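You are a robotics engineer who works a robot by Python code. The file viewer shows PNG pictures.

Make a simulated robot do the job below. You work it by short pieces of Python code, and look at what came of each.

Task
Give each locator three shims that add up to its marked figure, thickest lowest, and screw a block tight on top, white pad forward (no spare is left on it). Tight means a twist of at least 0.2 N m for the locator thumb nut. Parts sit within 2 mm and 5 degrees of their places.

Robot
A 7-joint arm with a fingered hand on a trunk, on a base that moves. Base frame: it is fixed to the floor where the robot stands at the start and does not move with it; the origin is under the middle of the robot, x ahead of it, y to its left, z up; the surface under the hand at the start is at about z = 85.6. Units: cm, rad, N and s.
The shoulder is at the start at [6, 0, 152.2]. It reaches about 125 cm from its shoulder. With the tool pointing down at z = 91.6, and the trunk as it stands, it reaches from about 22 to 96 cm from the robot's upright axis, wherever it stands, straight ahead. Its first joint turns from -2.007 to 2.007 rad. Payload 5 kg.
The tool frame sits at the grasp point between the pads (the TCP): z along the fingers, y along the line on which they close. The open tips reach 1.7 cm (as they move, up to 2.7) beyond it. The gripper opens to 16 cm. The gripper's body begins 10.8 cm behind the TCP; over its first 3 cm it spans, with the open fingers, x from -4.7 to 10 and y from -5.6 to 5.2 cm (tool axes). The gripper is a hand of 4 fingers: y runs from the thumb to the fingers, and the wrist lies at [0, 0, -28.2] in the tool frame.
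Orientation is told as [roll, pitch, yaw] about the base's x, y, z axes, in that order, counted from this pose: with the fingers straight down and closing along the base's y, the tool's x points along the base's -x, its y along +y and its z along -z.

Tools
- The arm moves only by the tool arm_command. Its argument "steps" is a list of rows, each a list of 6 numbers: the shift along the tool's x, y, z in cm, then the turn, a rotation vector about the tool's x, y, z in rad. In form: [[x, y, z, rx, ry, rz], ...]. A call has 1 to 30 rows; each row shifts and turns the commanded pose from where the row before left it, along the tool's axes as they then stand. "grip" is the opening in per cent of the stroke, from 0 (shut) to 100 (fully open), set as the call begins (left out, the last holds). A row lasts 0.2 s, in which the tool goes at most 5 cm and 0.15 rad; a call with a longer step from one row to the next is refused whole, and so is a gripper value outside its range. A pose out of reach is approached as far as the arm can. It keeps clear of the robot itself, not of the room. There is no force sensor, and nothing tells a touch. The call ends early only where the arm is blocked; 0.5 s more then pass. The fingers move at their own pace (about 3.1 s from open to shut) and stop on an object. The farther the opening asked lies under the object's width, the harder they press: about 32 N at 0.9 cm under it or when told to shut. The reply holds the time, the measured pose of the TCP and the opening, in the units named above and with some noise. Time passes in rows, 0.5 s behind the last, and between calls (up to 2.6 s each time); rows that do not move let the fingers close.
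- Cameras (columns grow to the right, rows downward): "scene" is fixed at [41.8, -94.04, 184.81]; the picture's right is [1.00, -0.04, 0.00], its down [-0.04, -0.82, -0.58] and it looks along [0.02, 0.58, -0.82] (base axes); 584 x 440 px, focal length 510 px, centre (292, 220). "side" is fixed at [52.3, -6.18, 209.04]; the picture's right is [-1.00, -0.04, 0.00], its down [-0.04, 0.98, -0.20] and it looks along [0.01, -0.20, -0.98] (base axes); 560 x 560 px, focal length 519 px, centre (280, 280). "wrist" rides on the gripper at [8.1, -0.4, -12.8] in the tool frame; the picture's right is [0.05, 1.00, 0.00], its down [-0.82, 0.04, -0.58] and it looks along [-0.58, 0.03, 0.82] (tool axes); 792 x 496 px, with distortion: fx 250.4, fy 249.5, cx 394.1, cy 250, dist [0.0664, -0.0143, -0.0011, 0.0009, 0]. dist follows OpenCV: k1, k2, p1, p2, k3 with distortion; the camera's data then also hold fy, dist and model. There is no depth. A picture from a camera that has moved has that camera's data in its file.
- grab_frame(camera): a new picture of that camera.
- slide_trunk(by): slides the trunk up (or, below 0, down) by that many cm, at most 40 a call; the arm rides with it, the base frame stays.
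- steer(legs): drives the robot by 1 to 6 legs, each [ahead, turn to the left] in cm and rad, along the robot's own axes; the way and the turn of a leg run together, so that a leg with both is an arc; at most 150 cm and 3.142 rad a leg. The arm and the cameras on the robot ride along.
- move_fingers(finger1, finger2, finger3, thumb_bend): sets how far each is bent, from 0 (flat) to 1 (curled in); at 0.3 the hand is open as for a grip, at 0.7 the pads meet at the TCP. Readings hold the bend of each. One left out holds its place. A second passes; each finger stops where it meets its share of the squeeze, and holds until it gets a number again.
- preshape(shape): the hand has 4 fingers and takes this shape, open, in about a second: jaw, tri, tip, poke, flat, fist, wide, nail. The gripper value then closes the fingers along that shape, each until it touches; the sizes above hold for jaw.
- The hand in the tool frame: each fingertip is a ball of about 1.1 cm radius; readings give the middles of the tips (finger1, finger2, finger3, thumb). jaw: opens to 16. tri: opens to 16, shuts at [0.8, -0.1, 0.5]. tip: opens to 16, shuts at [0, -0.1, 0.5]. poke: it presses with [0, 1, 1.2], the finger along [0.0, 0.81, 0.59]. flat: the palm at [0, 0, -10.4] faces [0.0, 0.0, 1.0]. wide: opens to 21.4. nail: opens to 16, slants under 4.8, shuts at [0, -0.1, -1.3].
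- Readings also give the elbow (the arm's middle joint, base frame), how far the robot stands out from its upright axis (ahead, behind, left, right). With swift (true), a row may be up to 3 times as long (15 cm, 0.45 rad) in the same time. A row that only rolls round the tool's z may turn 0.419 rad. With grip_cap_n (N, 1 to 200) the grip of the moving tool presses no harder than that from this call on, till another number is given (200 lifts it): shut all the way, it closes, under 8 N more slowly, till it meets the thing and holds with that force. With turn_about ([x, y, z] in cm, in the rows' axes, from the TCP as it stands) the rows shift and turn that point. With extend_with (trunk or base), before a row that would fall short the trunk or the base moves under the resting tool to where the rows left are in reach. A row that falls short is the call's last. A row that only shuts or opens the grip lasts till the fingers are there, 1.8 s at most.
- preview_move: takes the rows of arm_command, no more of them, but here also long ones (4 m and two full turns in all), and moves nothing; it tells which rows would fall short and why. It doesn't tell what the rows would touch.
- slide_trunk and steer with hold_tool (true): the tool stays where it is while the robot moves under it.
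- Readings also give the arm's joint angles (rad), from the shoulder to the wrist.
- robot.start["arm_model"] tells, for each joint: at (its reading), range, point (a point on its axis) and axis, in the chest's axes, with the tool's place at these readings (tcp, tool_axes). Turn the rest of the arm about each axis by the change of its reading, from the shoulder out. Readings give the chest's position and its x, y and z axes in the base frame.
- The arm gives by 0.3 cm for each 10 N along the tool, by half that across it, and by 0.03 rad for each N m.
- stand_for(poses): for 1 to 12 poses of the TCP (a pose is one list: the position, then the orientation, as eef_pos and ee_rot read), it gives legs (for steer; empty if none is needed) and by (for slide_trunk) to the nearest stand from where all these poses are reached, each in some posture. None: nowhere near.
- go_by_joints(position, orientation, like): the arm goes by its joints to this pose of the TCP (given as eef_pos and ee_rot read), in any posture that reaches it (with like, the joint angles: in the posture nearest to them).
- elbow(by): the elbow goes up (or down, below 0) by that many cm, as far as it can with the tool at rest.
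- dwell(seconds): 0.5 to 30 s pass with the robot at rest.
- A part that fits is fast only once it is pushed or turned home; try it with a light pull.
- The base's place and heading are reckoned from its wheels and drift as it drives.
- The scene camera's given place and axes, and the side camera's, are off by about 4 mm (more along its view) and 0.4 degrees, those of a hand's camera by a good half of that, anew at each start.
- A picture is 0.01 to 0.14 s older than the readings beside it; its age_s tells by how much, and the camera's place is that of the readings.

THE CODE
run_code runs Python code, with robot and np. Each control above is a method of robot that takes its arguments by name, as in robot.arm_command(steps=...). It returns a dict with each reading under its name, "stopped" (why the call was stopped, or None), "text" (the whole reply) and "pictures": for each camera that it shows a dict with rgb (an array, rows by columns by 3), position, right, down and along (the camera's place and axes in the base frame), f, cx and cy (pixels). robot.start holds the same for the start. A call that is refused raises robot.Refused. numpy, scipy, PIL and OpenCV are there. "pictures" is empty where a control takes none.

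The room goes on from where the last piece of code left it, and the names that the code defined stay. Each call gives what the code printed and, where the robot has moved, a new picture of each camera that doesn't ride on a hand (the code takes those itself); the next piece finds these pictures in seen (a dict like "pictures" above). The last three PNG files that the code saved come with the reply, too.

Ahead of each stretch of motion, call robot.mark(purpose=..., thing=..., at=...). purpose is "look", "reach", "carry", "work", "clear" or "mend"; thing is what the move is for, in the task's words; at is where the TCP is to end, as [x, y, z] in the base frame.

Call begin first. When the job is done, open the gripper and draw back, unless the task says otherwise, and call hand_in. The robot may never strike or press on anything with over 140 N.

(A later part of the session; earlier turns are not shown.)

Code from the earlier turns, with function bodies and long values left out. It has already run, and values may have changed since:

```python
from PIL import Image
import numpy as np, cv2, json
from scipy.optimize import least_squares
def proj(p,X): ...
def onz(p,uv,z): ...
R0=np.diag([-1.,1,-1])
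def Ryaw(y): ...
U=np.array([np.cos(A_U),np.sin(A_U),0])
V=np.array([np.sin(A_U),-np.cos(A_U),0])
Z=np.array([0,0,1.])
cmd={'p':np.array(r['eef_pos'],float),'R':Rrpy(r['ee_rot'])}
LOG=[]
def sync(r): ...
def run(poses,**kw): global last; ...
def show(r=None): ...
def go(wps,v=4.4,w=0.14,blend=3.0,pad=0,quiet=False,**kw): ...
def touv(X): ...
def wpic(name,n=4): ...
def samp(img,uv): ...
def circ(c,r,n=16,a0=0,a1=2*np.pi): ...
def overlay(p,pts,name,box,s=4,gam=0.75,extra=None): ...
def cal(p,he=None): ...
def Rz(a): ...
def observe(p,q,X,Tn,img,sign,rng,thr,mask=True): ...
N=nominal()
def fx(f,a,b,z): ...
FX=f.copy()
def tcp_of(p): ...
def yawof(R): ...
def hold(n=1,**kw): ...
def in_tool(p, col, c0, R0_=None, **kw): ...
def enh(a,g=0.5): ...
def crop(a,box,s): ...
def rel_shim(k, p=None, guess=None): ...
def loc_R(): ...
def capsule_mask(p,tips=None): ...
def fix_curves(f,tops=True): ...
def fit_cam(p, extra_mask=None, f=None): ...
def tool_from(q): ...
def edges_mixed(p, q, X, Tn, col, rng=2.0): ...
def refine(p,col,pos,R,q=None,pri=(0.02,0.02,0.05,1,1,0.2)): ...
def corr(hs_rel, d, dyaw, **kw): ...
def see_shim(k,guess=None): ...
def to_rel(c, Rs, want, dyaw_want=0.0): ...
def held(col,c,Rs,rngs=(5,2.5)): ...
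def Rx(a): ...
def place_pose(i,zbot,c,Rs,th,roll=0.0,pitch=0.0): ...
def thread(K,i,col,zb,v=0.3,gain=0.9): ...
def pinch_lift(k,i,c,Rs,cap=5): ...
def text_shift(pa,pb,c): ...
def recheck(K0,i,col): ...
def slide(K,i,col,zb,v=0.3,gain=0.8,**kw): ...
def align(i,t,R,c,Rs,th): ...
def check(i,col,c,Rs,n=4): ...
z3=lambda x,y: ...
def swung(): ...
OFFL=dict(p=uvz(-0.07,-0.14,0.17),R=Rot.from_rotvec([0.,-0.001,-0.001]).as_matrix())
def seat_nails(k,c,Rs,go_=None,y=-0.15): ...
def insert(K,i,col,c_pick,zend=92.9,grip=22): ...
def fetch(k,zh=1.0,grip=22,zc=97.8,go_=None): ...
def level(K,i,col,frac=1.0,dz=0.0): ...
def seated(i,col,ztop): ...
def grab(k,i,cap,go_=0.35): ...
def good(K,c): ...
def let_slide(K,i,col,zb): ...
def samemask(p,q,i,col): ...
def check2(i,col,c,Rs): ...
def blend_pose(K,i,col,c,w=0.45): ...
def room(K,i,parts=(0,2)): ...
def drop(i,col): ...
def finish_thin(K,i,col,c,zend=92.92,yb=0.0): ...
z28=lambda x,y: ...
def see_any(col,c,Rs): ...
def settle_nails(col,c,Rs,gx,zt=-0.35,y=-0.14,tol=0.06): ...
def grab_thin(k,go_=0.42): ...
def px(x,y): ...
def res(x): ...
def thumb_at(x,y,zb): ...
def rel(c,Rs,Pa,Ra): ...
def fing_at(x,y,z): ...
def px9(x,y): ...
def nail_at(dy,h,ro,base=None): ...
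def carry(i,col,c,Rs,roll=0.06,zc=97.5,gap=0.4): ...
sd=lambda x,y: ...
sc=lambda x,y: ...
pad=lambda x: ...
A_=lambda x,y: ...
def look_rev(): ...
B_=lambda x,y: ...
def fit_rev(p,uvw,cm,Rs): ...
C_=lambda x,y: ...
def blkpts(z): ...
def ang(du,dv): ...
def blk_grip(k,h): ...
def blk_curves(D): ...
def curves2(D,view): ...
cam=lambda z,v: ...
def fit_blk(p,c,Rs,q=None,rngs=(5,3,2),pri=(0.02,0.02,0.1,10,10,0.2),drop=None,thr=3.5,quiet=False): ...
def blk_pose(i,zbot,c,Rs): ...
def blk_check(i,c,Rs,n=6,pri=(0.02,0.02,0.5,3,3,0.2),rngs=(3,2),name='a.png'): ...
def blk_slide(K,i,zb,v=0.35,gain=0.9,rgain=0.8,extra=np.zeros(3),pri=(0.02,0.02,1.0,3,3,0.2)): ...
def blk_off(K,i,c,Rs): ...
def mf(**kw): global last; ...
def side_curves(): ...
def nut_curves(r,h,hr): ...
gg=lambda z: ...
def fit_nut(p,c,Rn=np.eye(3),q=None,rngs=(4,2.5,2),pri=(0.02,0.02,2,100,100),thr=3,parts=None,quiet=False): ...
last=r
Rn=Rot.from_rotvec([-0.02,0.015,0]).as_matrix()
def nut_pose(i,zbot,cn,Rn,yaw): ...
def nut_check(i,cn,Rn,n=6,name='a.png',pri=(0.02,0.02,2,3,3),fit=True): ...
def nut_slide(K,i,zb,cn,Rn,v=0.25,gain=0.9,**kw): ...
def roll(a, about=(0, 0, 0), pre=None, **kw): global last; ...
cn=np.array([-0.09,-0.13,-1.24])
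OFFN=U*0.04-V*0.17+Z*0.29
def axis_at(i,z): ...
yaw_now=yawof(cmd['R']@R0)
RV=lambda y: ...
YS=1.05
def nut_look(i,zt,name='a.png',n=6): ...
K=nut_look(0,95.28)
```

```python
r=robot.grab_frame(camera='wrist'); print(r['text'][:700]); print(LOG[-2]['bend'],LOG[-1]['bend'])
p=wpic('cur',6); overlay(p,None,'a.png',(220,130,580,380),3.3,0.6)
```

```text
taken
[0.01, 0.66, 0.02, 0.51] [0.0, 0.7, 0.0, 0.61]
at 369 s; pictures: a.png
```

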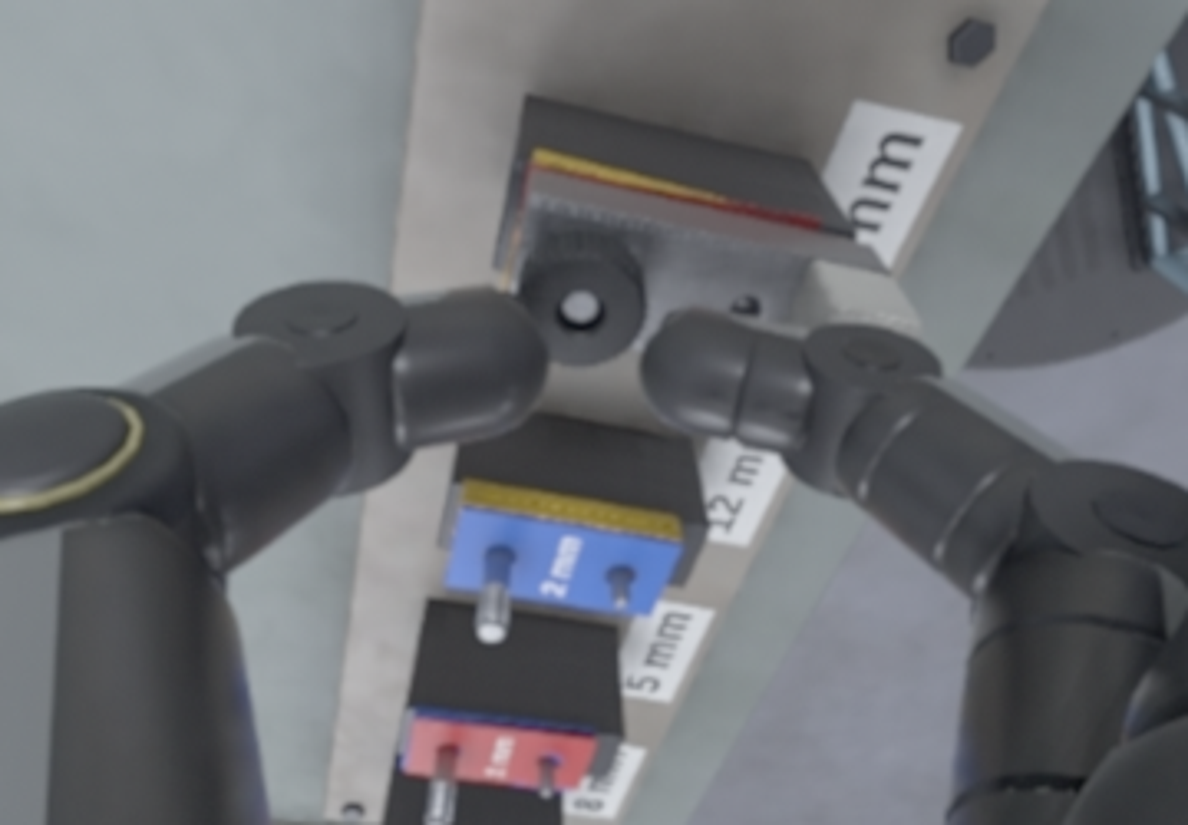

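```python
run([(axis_at(0,97.2),cmd['R']),(axis_at(0,97.8),cmd['R']),(axis_at(0,97.8),cmd['R'])],grip=36,grip_cap_n=12); show()
r=mf(finger1=0,finger3=0,finger2=0.612,thumb_bend=0.612); print(r['bend'],r['fingertips'])
p=wpic('cur',6); overlay(p,None,'a.png',(220,130,580,380),3.3,0.6)
```

```text
t 370.2 uvz [ 1.422 59.916 97.52 ] err [-0.272  0.197  0.01 ] rerr [-0.002  0.002 -0.008] w 5.36 tips [-0.02, 3.98, -0.51] [0.02, -4.02, -0.81] q [0.62, 1.122, -0.33, 2.142, -1.258, -0.309, -2.136]
t 371.5 uvz [ 1.422 59.916 97.52 ] err [-0.272  0.197  0.01 ] rerr [ 0.     0.001 -0.008] w 14.44 tips [-0.04, 3.0, -0.04] [0.07, -2.83, 0.24] q [0.62, 1.122, -0.33, 2.142, -1.258, -0.309, -2.136]
[0.0, 0.62, 0.0, 0.6] [[3.04, 12.59, -1.6], [-0.04, 3.0, -0.04], [-3.0, 12.59, -1.72], [0.07, -2.83, 0.24]]
at 371 s; pictures: scene, side, a.png
```

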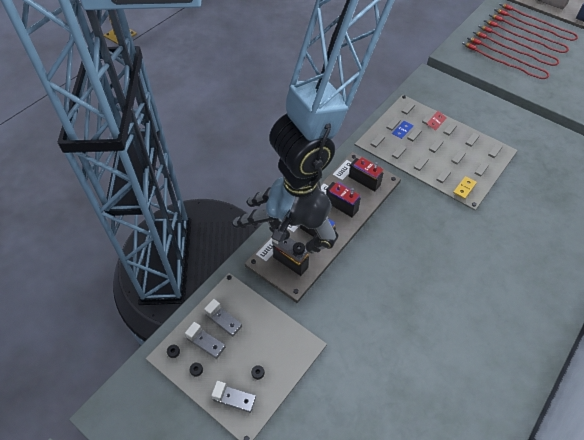

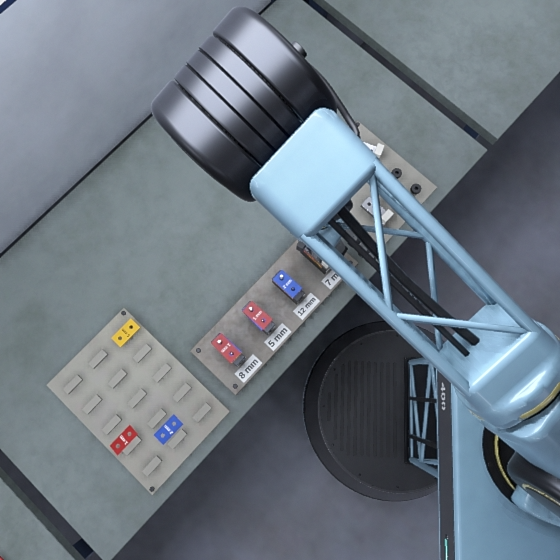

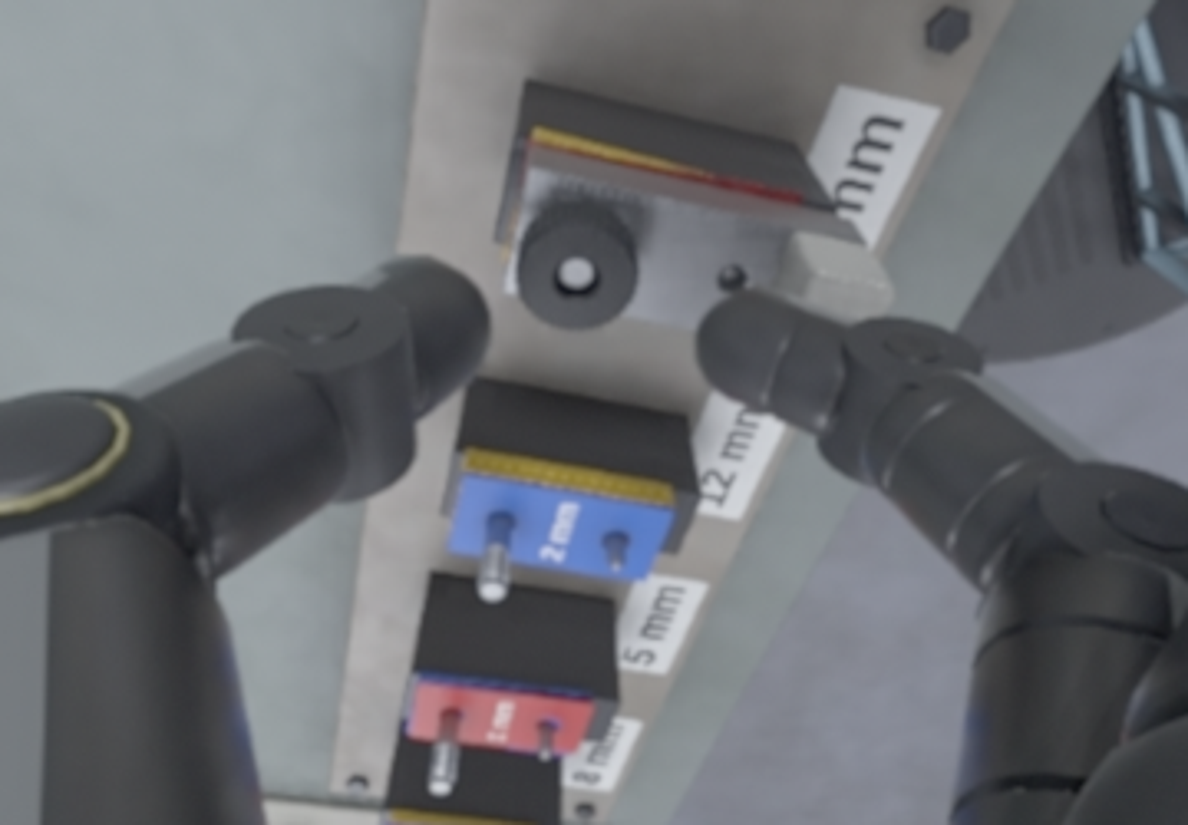

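```python
run([(axis_at(0,98.4),cmd['R'])]*4,grip=46,grip_cap_n=12); show()
assert last['fingertips'][1][2]>0.4
r=mf(finger1=0,finger3=0,finger2=0.615,thumb_bend=0.615); print(r['bend'],r['fingertips'])
p=wpic('cur',6); overlay(p,None,'a.png',(220,130,580,380),3.3,0.6)
```

```text
t 372.5 uvz [ 1.374 59.983 98.33 ] err [-0.252  0.117  0.22 ] rerr [ 0.     0.001 -0.008] w 7.29 tips [-0.03, 4.65, 0.65] [0.0, -4.92, 0.38] q [0.641, 1.107, -0.311, 2.145, -1.264, -0.288, -2.147]
t 373.7 uvz [ 1.395 59.992 98.32 ] err [-0.232  0.127  0.21 ] rerr [ 0.     0.001 -0.008] w 14.66 tips [-0.01, 3.13, 0.73] [0.01, -3.1, 0.37] q [0.641, 1.107, -0.311, 2.145, -1.264, -0.288, -2.147]
[0.0, 0.6, 0.0, 0.61] [[2.95, 12.62, -1.63], [-0.01, 3.13, 0.73], [-3.01, 12.58, -1.7], [0.01, -3.1, 0.37]]
at 374 s; pictures: scene, side, a.png
```

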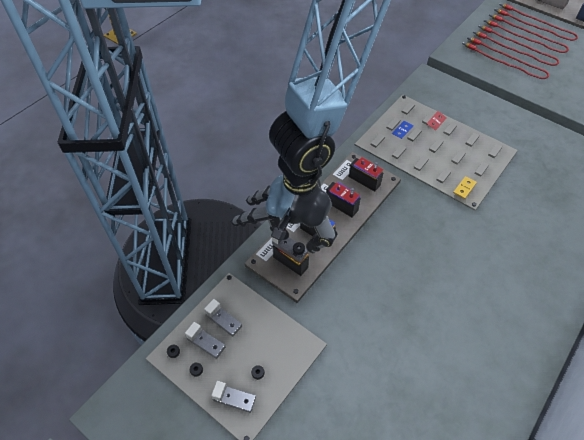

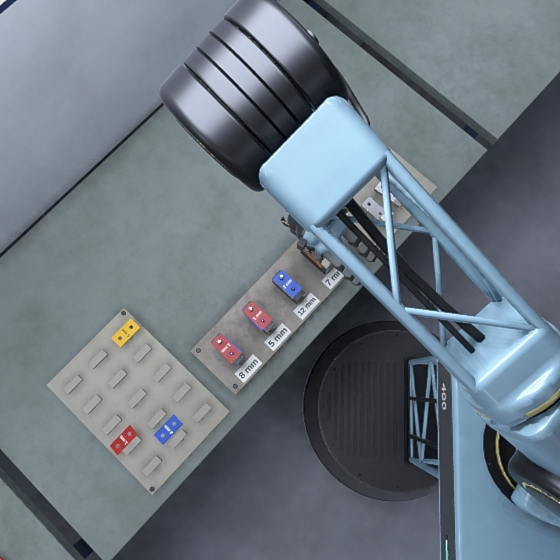

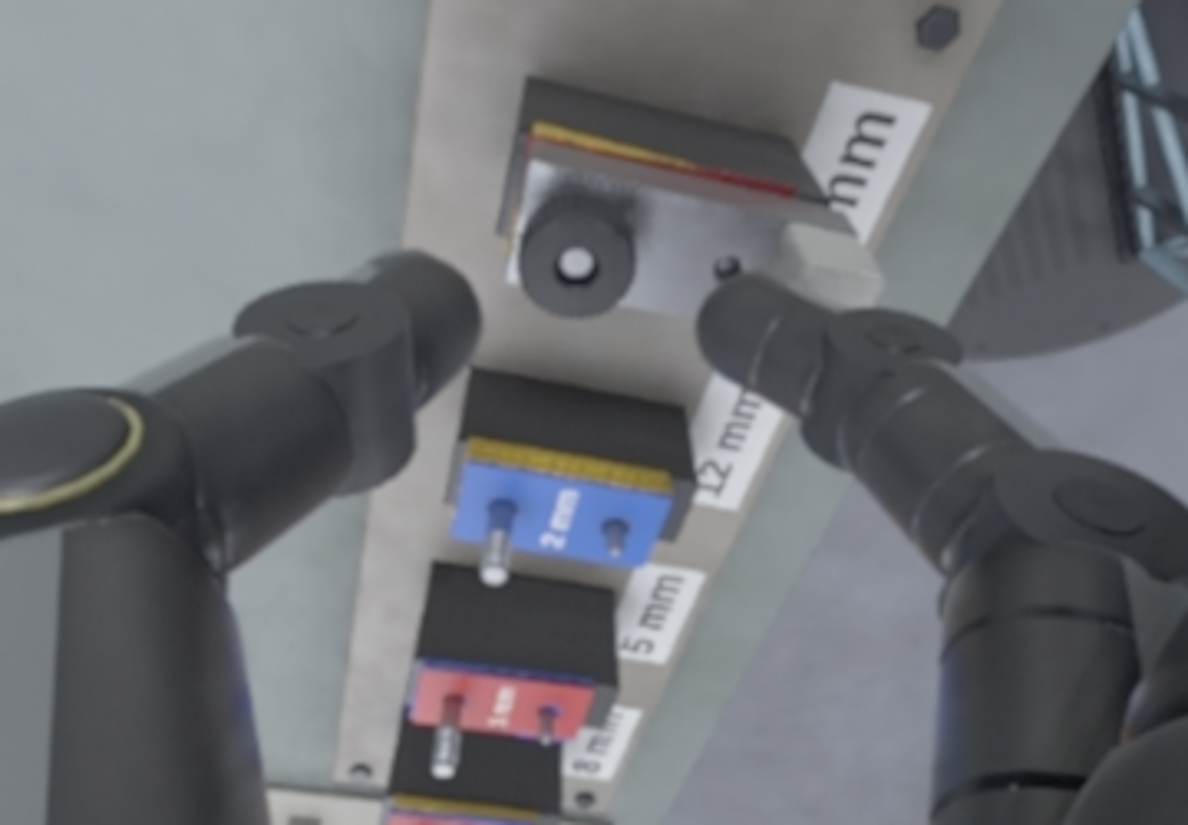

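```python
YS=1.55
go([(axis_at(0,96.9),RV(YS),1.0),(axis_at(0,95.75),RV(YS),0.5)],w=0.145,blend=0.3,pad=1)
K=nut_look(0,95.28); pS=[K['p']]
ds=K['t']+K['R']@np.array([0,0,0.]); ds=fx(FX,0,0,0)-ds; ds[2]=0; print('axis off',touv(ds), 'tcp z',K['t'][2])
```

```text
t 375.6 uvz [ 1.58  60.241 95.71 ] err [0.078 0.107 0.25 ] rerr [ 0.004  0.003 -0.007] w 14.65 tips [-0.01, 2.83, 0.58] [0.01, -3.1, 0.37] q [0.52, 1.206, -0.428, 2.108, -1.26, -0.419, -2.564]
nut [ 0.216 -0.015  0.218] [-0.001  0.     0.   ] 39 0.2
cam 18 0.05 off [ 0.155 -0.294  0.209] stud in tool [ 0.17 -0.03  0.39] nut top z 95.45
axis off [-0.115  0.124  0.   ] tcp z 95.66896324731565
at 376 s; pictures: scene, side, a.png
```

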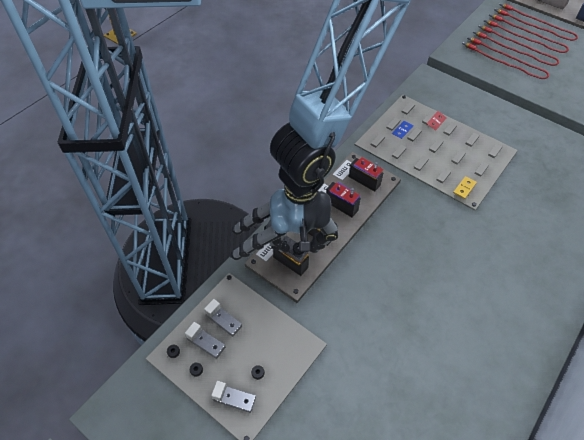

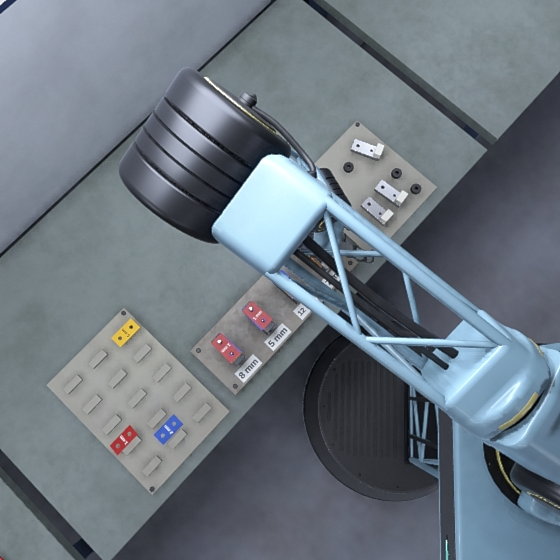

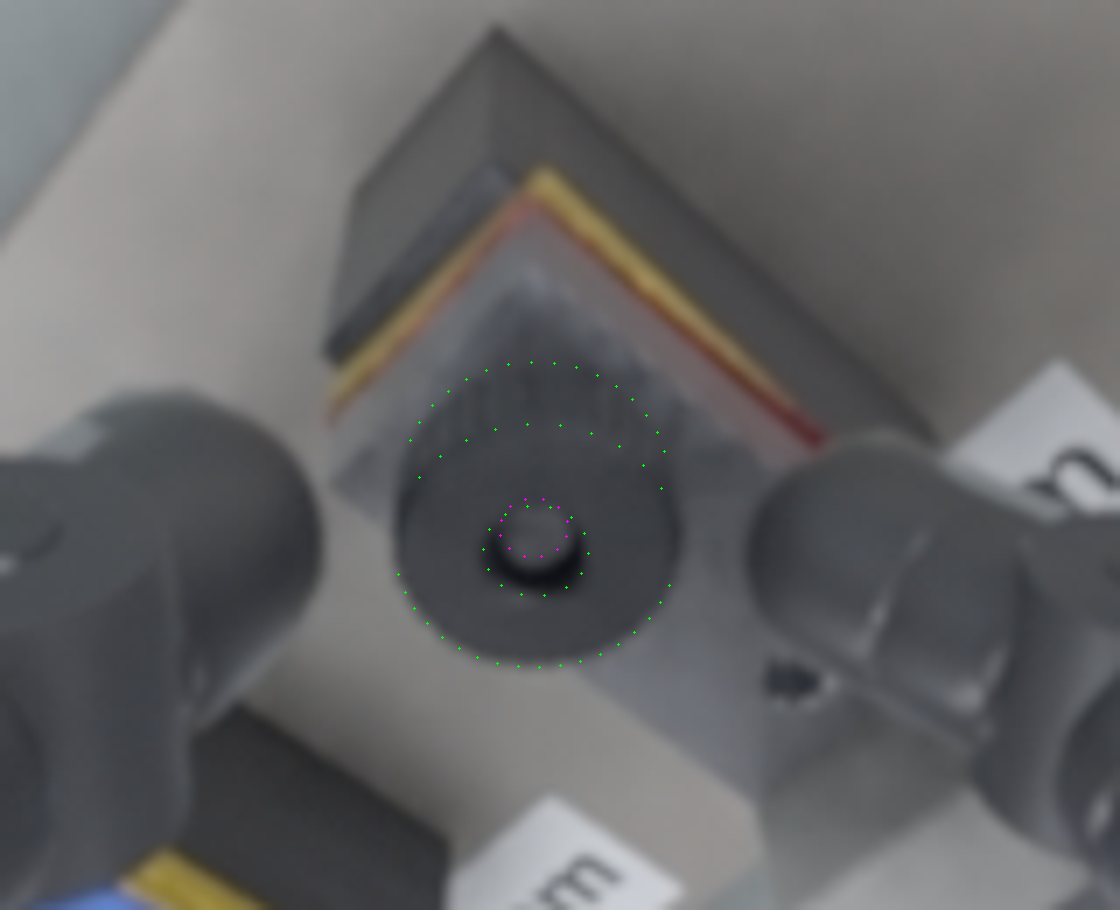

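```python
run([(cmd['p']+cmd['R']@np.array([0.11,-0.02,0]),cmd['R'])])
r=mf(finger2=0.67,thumb_bend=0.66); print(r['bend'])
K1=nut_look(0,95.28,name='a.png')
r=roll(2*np.pi)
K2=nut_look(0,95.15,name='b.png')
```

```text
t 377.4 uvz [ 1.478 60.368 95.69 ] err [0.09  0.057 0.23 ] rerr [ 0.004  0.001 -0.007] w 13.76 tips [0.01, 2.31, 0.81] [0.05, -2.2, 0.53] q [0.522, 1.206, -0.428, 2.107, -1.264, -0.419, -2.562]
[0.0, 0.64, 0.0, 0.67]
nut [0.078 0.136 0.304] [-0.001  0.     0.   ] 29 0.3
cam 25 0.07 off [ 0.228 -0.117  0.324] stud in tool [0.01 0.18 0.5 ] nut top z 95.48
t 381.1 uvz [ 1.435 60.102 95.62 ] err [-0.14   0.197  0.16 ] rerr [ 0.004  0.01  -0.012] w 13.84 tips [-0.02, 2.2, 0.75] [0.07, -2.34, 0.47] q [1.276, 1.171, 0.347, 2.108, 1.264, -0.344, 0.796]
nut [ 0.52   0.025 -0.193] [-0. -0.  0.] 24 0.37
cam 19 0.05 off [ 0.242 -0.235  0.208] stud in tool [0.09 0.09 0.52] nut top z 95.86
at 381 s; pictures: scene, side, a.png, b.png
```

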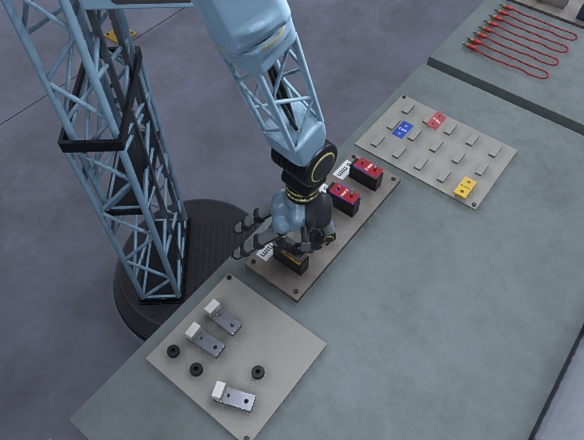

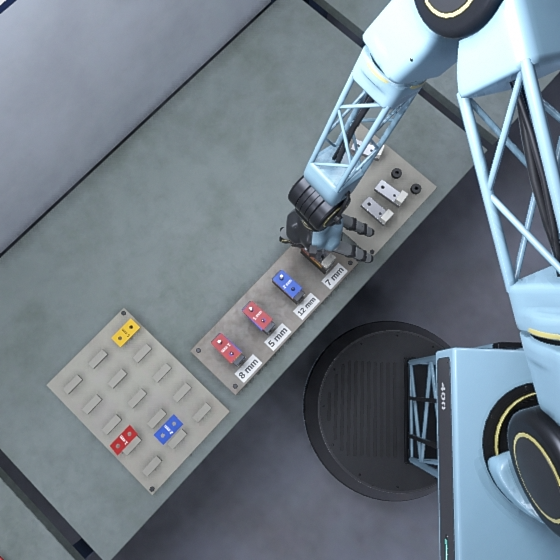

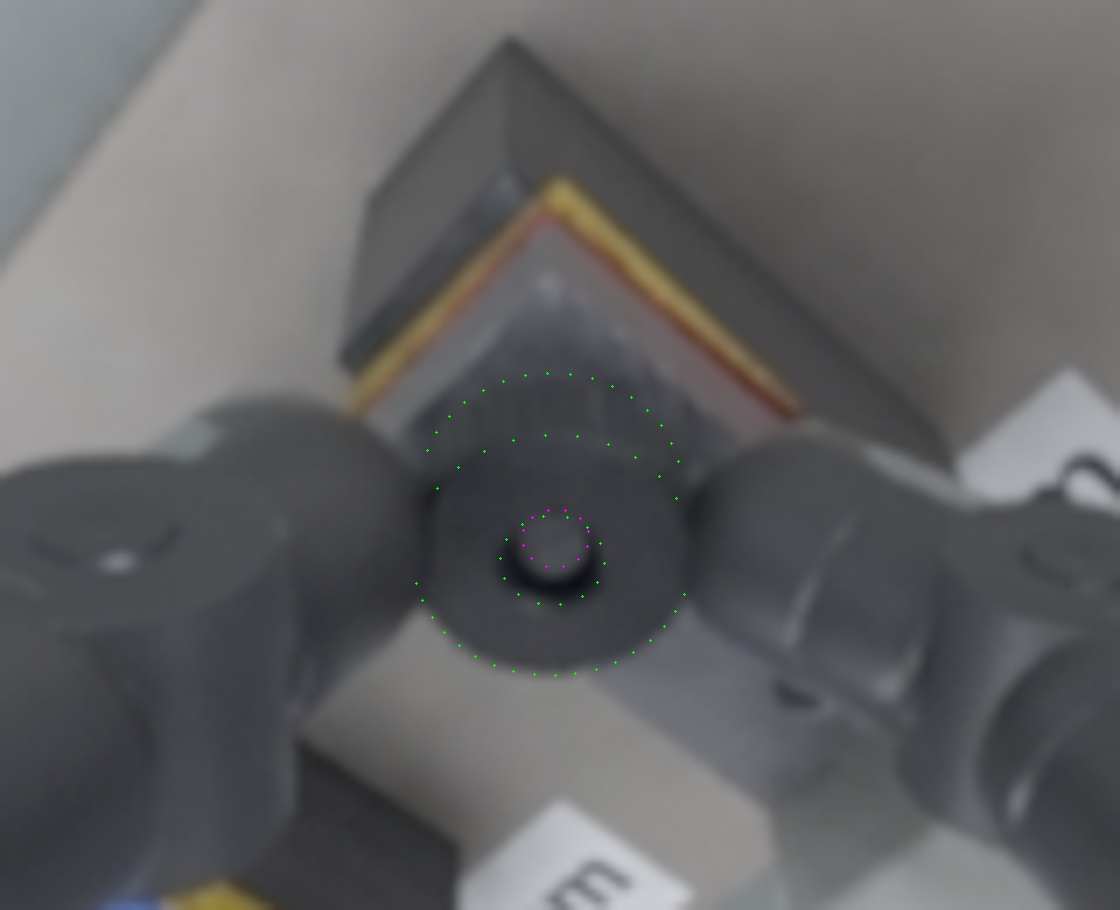

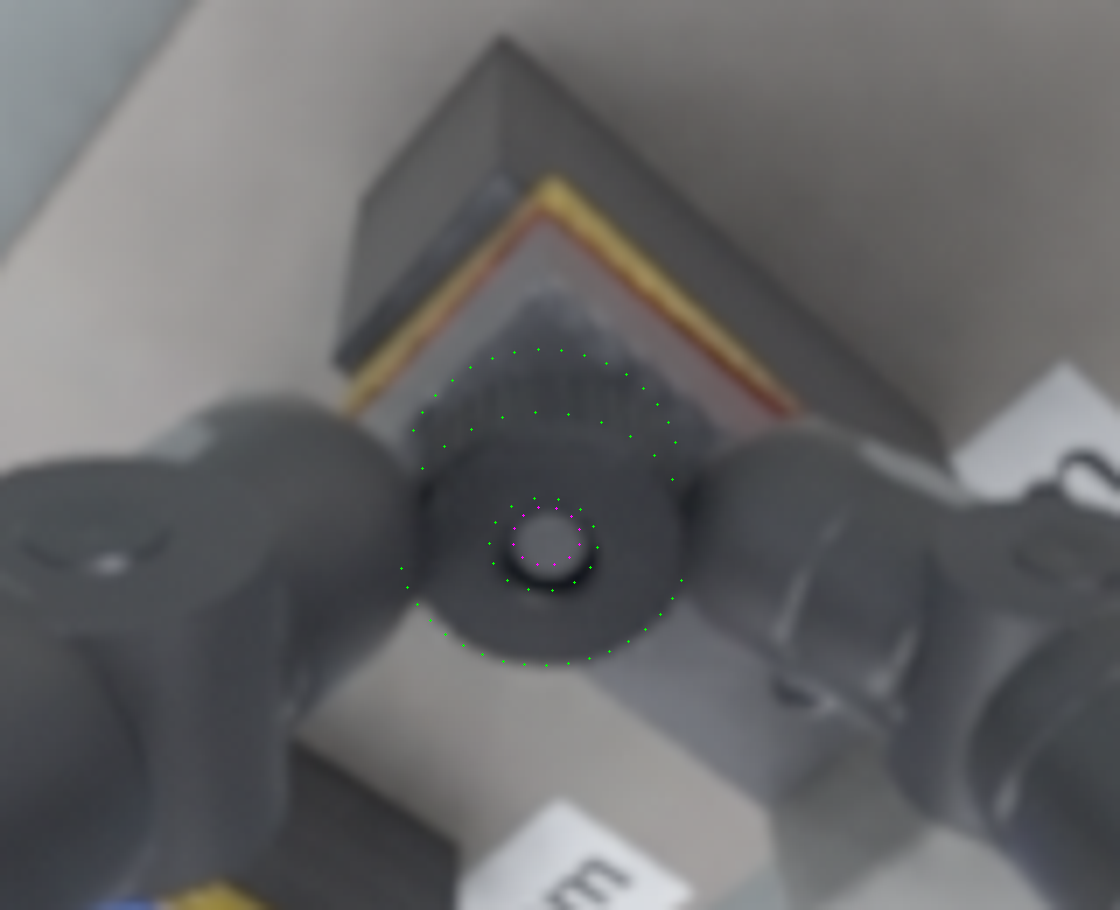

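```python
def zoomc(p,box=(375,195,425,255),s=12,lo=0,hi=70):
    g=np.clip((p['rgb'].mean(2)-lo)/(hi-lo),0,1)**0.7*255; return np.array(Image.fromarray(g.astype(np.uint8)).crop(box).resize(((box[2]-box[0])*s,(box[3]-box[1])*s),Image.BICUBIC))
Image.fromarray(np.hstack([zoomc(K1['p']),zoomc(K2['p'])])).save('a.png')
for K_,x in((K1,399.0),(K2,398.3)):
    ys=np.arange(216,252,1.0); print(np.round(samp(K_['p']['rgb'].mean(2,keepdims=True),np.c_[np.full(len(ys),x)+0.5*0,ys])[:,0]).astype(int))
```

```text
[24 24 23 23 23 23 22 23 27 31 31 32 33 35 36 34 24 11  5  7 16 24 28 29 29 29 29 29 28 32 48 71 84 86 86 86]
[ 25  24  24  23  23  23  24  30  43  50  50  50  51  51  51  47  33  15  10  20  28  30  29  29  30  30  31  31  37  57  84  99 101 100 100 100]
at 381 s; pictures: a.png
```

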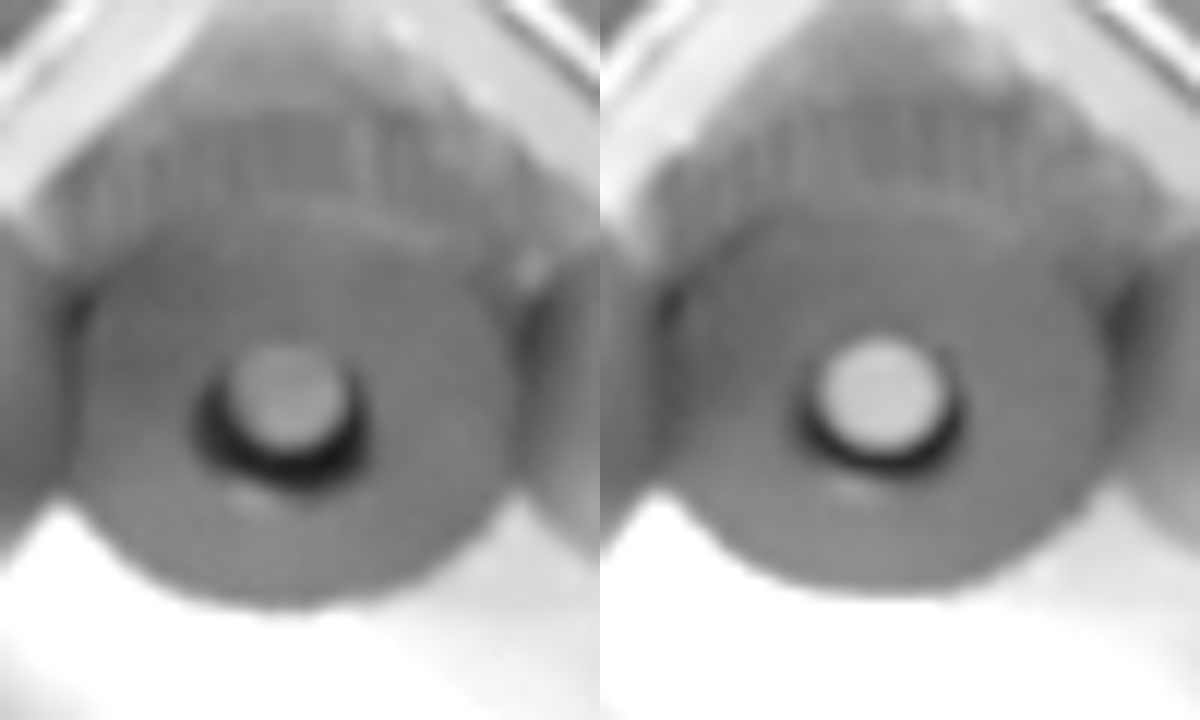

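```python
def wind_back(target,lift=0.7,a=2*np.pi):
    global last
    n=int(np.ceil(a/0.415+0.8)); w=np.ones(n); w[0]=w[-1]=0.6; w=w/w.sum()*a
    p1=cmd['p']+Z*lift; R1=cmd['R']@Rz(-a)
    rows=[[float(x) for x in cmd['R'].T@(Z*lift)]+[0,0,0]]+[[0,0,0,0,0,-float(x)] for x in w]
    d=R1.T@(target-p1); rows+=[[float(x) for x in d*0.65]+[0,0,0],[float(x) for x in d*0.35]+[0,0,0]]
    r=robot.arm_command(steps=rows); last=r; LOG.append({k:v for k,v in r.items() if k!='pictures'}); cmd['p'],cmd['R']=target,R1
    if r['stopped']: print('STOPPED',r['text']); sync(r)
    show(r)
PT=cmd['p'].copy()
def cycle(dz,look=True):
    mf(finger2=0.615,thumb_bend=0.62); wind_back(PT+Z*dz); mf(finger2=0.67,thumb_bend=0.657)
    pa=wpic('cur',6); r=roll(2*np.pi); pb=wpic('cur',6)
    Image.fromarray(np.hstack([zoomc(pa),zoomc(pb)])).save('a.png'); overlay(pb,None,'b.png',(300,150,500,300),5,0.6); return pa,pb
pa,pb=cycle(-0.04)
```

```text
t 382.1 uvz [ 1.407 60.192 95.68 ] err [-0.09   0.117  0.22 ] rerr [ 0.002  0.006 -0.003] w 14.51 tips [0.0, 2.8, 0.75] [-0.03, -2.94, 0.28] q [1.278, 1.171, 0.347, 2.108, 1.255, -0.344, 0.792]
t 386.2 uvz [ 1.524 60.329 95.71 ] err [0.09  0.117 0.29 ] rerr [ 0.     0.006 -0.001] w 14.5 tips [0.0, 2.8, 0.75] [-0.01, -2.89, 0.42] q [0.541, 1.196, -0.407, 2.107, -1.264, -0.391, -2.58]
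t 387.5 uvz [ 1.509 60.328 95.75 ] err [0.08  0.107 0.33 ] rerr [ 0.     0.006 -0.004] w 13.91 tips [-0.01, 2.25, 0.81] [-0.01, -2.36, 0.48] q [0.541, 1.196, -0.407, 2.107, -1.26, -0.391, -2.578]
t 391.2 uvz [ 1.442 60.201 95.76 ] err [-0.06   0.137  0.34 ] rerr [ 0.007  0.005 -0.011] w 13.91 tips [0.07, 2.13, 0.71] [-0.01, -2.36, 0.48] q [1.306, 1.178, 0.377, 2.108, 1.285, -0.367, 0.757]
at 391 s; pictures: scene, side, a.png, b.png
```

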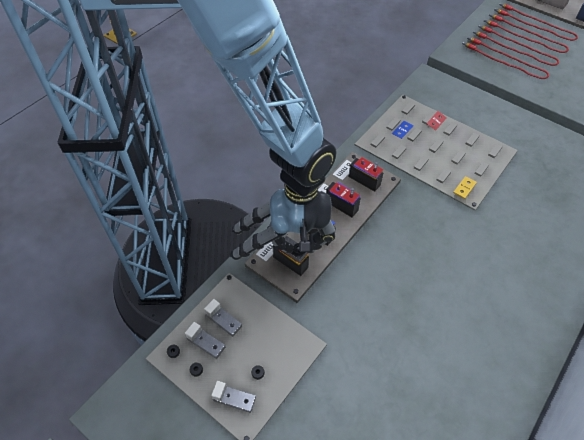

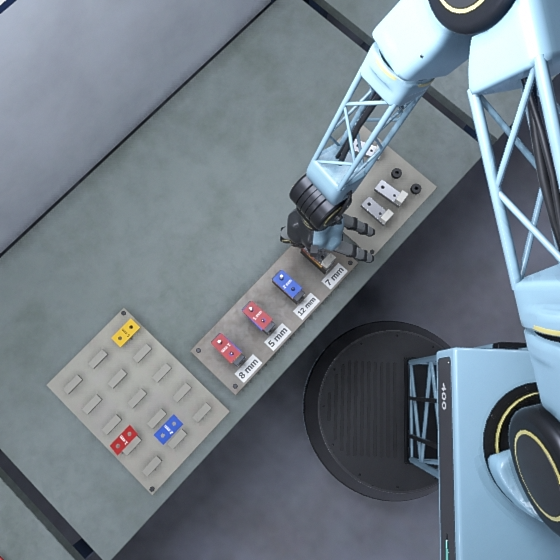

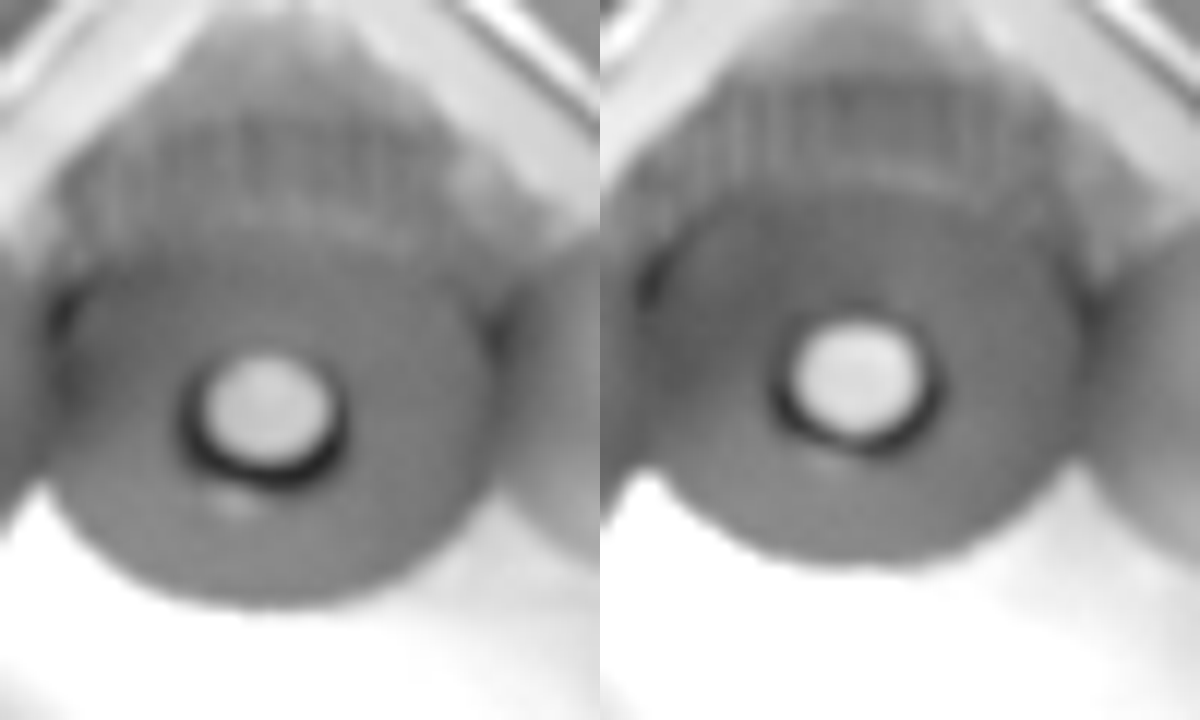

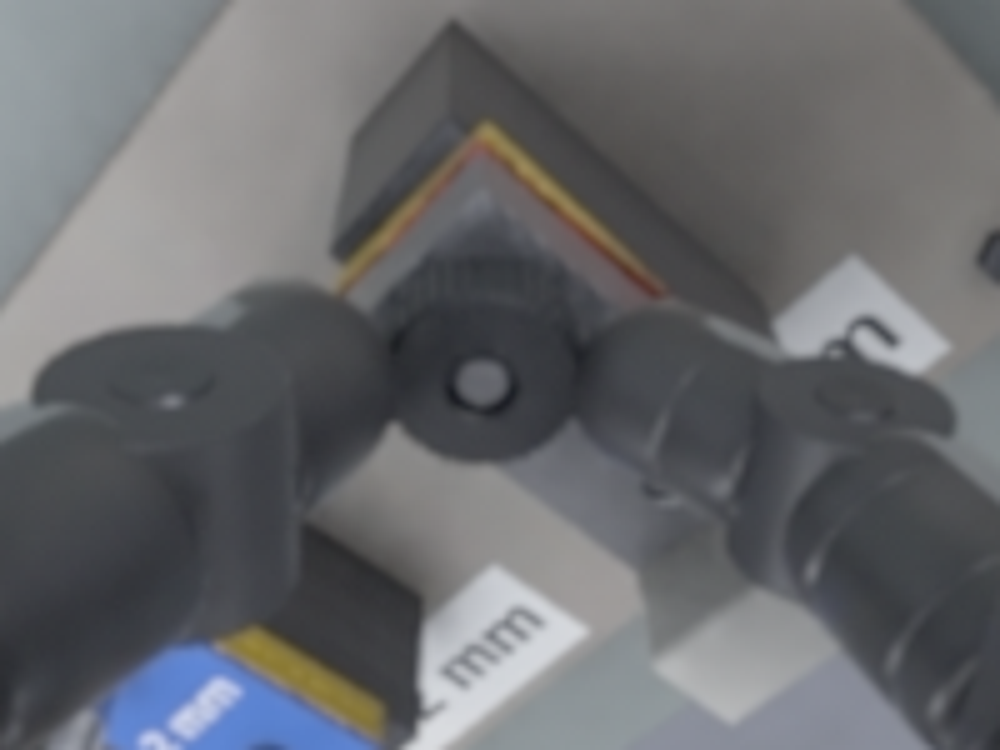

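```python
def nut_h(p,c0=(0.05,0.05),dbg=False):
    capsule_mask(p); q=cal(N); img=p['rgb'].mean(2,keepdims=True); zs=tcp_of(p)[0][2]-94.97; z=np.r_[c0,0.31]
    # start: brightest blob near the expected place
    uv=proj(q,np.r_[c0,zs])[0]; from scipy.ndimage import gaussian_filter as gf
    g=gf(img[...,0],2.0)-gf(img[...,0],5.0); x0,y0=int(uv[0])-6,int(uv[1])-6; j,i=np.unravel_index(g[y0:y0+13,x0:x0+13].argmax(),(13,13)); z[:2]=onz(q,np.array([[x0+i+.5,y0+j+.5]]),zs)[0,:2]
    gg=lambda z:circ((z[0],z[1],zs),z[2],20)
    for rng in(2.5,1.5,1.5):
        e,n,ok=observe(p,q,*gg(z),img,0,rng,1.5,mask=False); z=least_squares(lambda z:((proj(q,gg(z)[0])-e)*n).sum(1)[ok],z,loss='soft_l1',f_scale=0.2).x
    w=np.array([0.,0.]); hh=lambda w:circ((z[0],z[1]+w[1],zs-w[0]),1.205,18,np.pi*0.7,np.pi*1.3)
    for rng in(4,2,2):
        e,n,ok=observe(p,q,*hh(w),img,0,rng,3,mask=False); w=least_squares(lambda w:((proj(q,hh(w)[0])-e)*n).sum(1)[ok],w,loss='soft_l1',f_scale=0.2).x
    print('stud in tool',z.round(2),round(zs,2),'nut top - stud top %.3f'%w[0],'side %.2f'%w[1]); return w[0],np.r_[z[:2],zs]
for p_ in(pS[0],K1['p'],K2['p'],pa,pb): nut_h(p_)
```

```text
stud in tool [0.12 0.   0.29] 0.64 nut top - stud top 0.289 side -0.01
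stud in tool [-0.05  0.16  0.29] 0.77 nut top - stud top 0.292 side -0.01
stud in tool [0.02 0.12 0.3 ] 0.66 nut top - stud top 0.156 side -0.01
stud in tool [-0.12  0.05  0.3 ] 0.73 nut top - stud top 0.159 side -0.00
stud in tool [ 0.04 -0.01  0.3 ] 0.79 nut top - stud top 0.048 side -0.00
at 391 s; pictures: none, as the robot has not moved
```

```python
pa,pb=cycle(-0.09); nut_h(pa); nut_h(pb)
```

```text
t 392.2 uvz [ 1.501 60.164 95.78 ] err [-0.05   0.207  0.36 ] rerr [ 0.007  0.007 -0.002] w 14.52 tips [0.0, 2.81, 0.76] [0.0, -2.97, 0.43] q [1.306, 1.18, 0.377, 2.108, 1.278, -0.367, 0.754]
t 396.5 uvz [ 1.468 60.31  95.58 ] err [0.04  0.087 0.21 ] rerr [ 0.007  0.007 -0.002] w 14.51 tips [0.0, 2.81, 0.76] [0.0, -2.97, 0.43] q [0.569, 1.187, -0.38, 2.103, -1.276, -0.37, -2.581]
t 397.8 uvz [ 1.475 60.318 95.59 ] err [0.05  0.087 0.22 ] rerr [ 0.007  0.005 -0.003] w 13.9 tips [0.0, 2.18, 0.73] [0.03, -2.26, 0.45] q [0.569, 1.187, -0.38, 2.103, -1.276, -0.368, -2.581]
t 401.5 uvz [ 1.533 60.216 95.78 ] err [0.01  0.197 0.41 ] rerr [ 0.007  0.006 -0.015] w 13.84 tips [-0.02, 2.08, 0.78] [0.04, -2.23, 0.57] q [1.332, 1.19, 0.401, 2.11, 1.278, -0.393, 0.752]
stud in tool [-0.04  0.04  0.3 ] 0.56 nut top - stud top 0.028 side -0.01
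stud in tool [ 0.14 -0.    0.3 ] 0.67 nut top - stud top -0.077 side 0.01
at 401 s; pictures: scene, side, a.png, b.png
```

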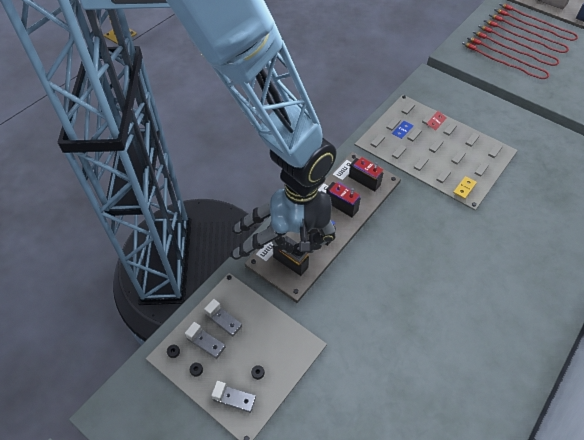

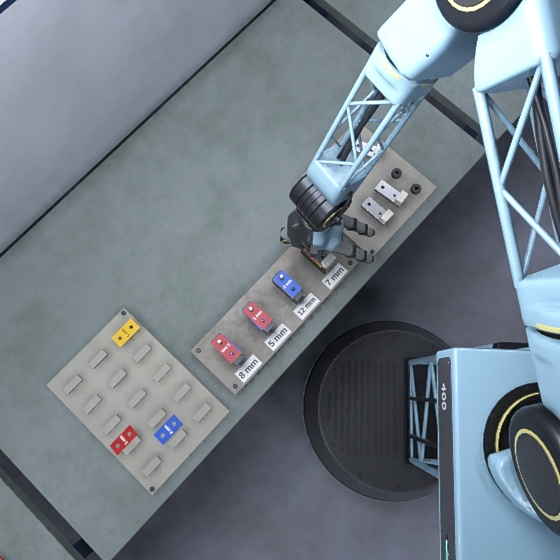

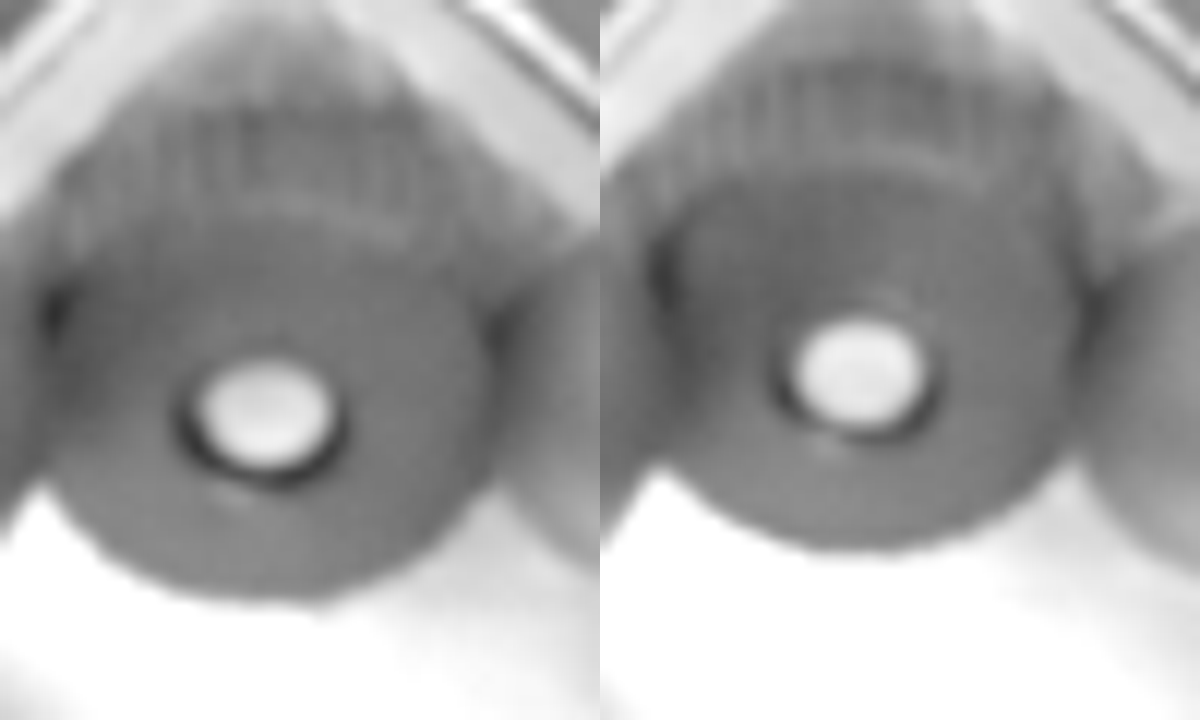

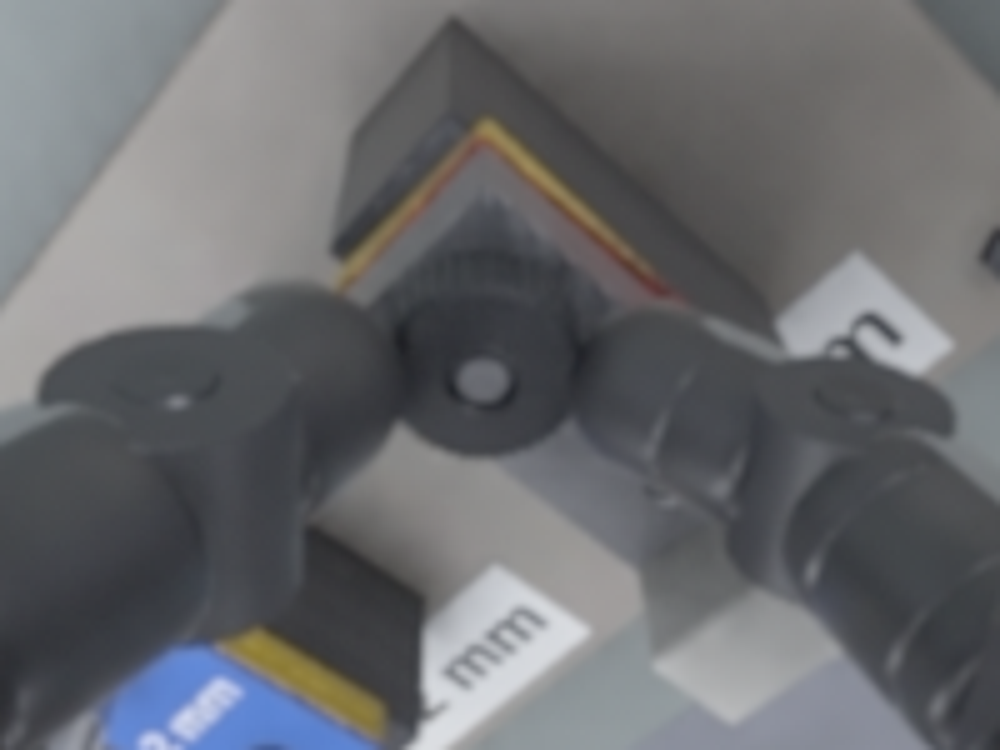

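```python
pa,pb=cycle(-0.12); nut_h(pa); nut_h(pb)
```

```text
t 402.5 uvz [ 1.377 60.125 95.55 ] err [-0.16   0.137  0.18 ] rerr [ 0.004  0.005 -0.003] w 14.5 tips [0.04, 2.83, 0.7] [0.03, -2.96, 0.41] q [1.33, 1.192, 0.4, 2.108, 1.269, -0.391, 0.747]
t 406.6 uvz [ 1.449 60.287 95.53 ] err [0.01  0.087 0.19 ] rerr [ 0.003  0.004 -0.003] w 14.44 tips [-0.05, 2.99, 0.63] [0.03, -2.96, 0.41] q [0.597, 1.176, -0.351, 2.107, -1.243, -0.34, -2.63]
t 407.9 uvz [ 1.443 60.265 95.56 ] err [-0.01   0.097  0.22 ] rerr [ 0.001  0.004 -0.005] w 13.88 tips [0.03, 2.15, 0.86] [-0.03, -2.42, 0.39] q [0.595, 1.176, -0.351, 2.107, -1.241, -0.34, -2.63]
t 411.6 uvz [ 1.36  60.152 95.57 ] err [-0.15   0.107  0.23 ] rerr [ 0.004  0.005 -0.014] w 13.97 tips [0.0, 1.86, 0.63] [0.03, -2.4, 0.5] q [1.358, 1.203, 0.426, 2.108, 1.267, -0.419, 0.742]
stud in tool [-0.11  0.03  0.3 ] 0.68 nut top - stud top -0.068 side -0.01
stud in tool [-0.02 -0.09  0.3 ] 0.72 nut top - stud top -0.177 side 0.00
at 412 s; pictures: scene, side, a.png, b.png
```

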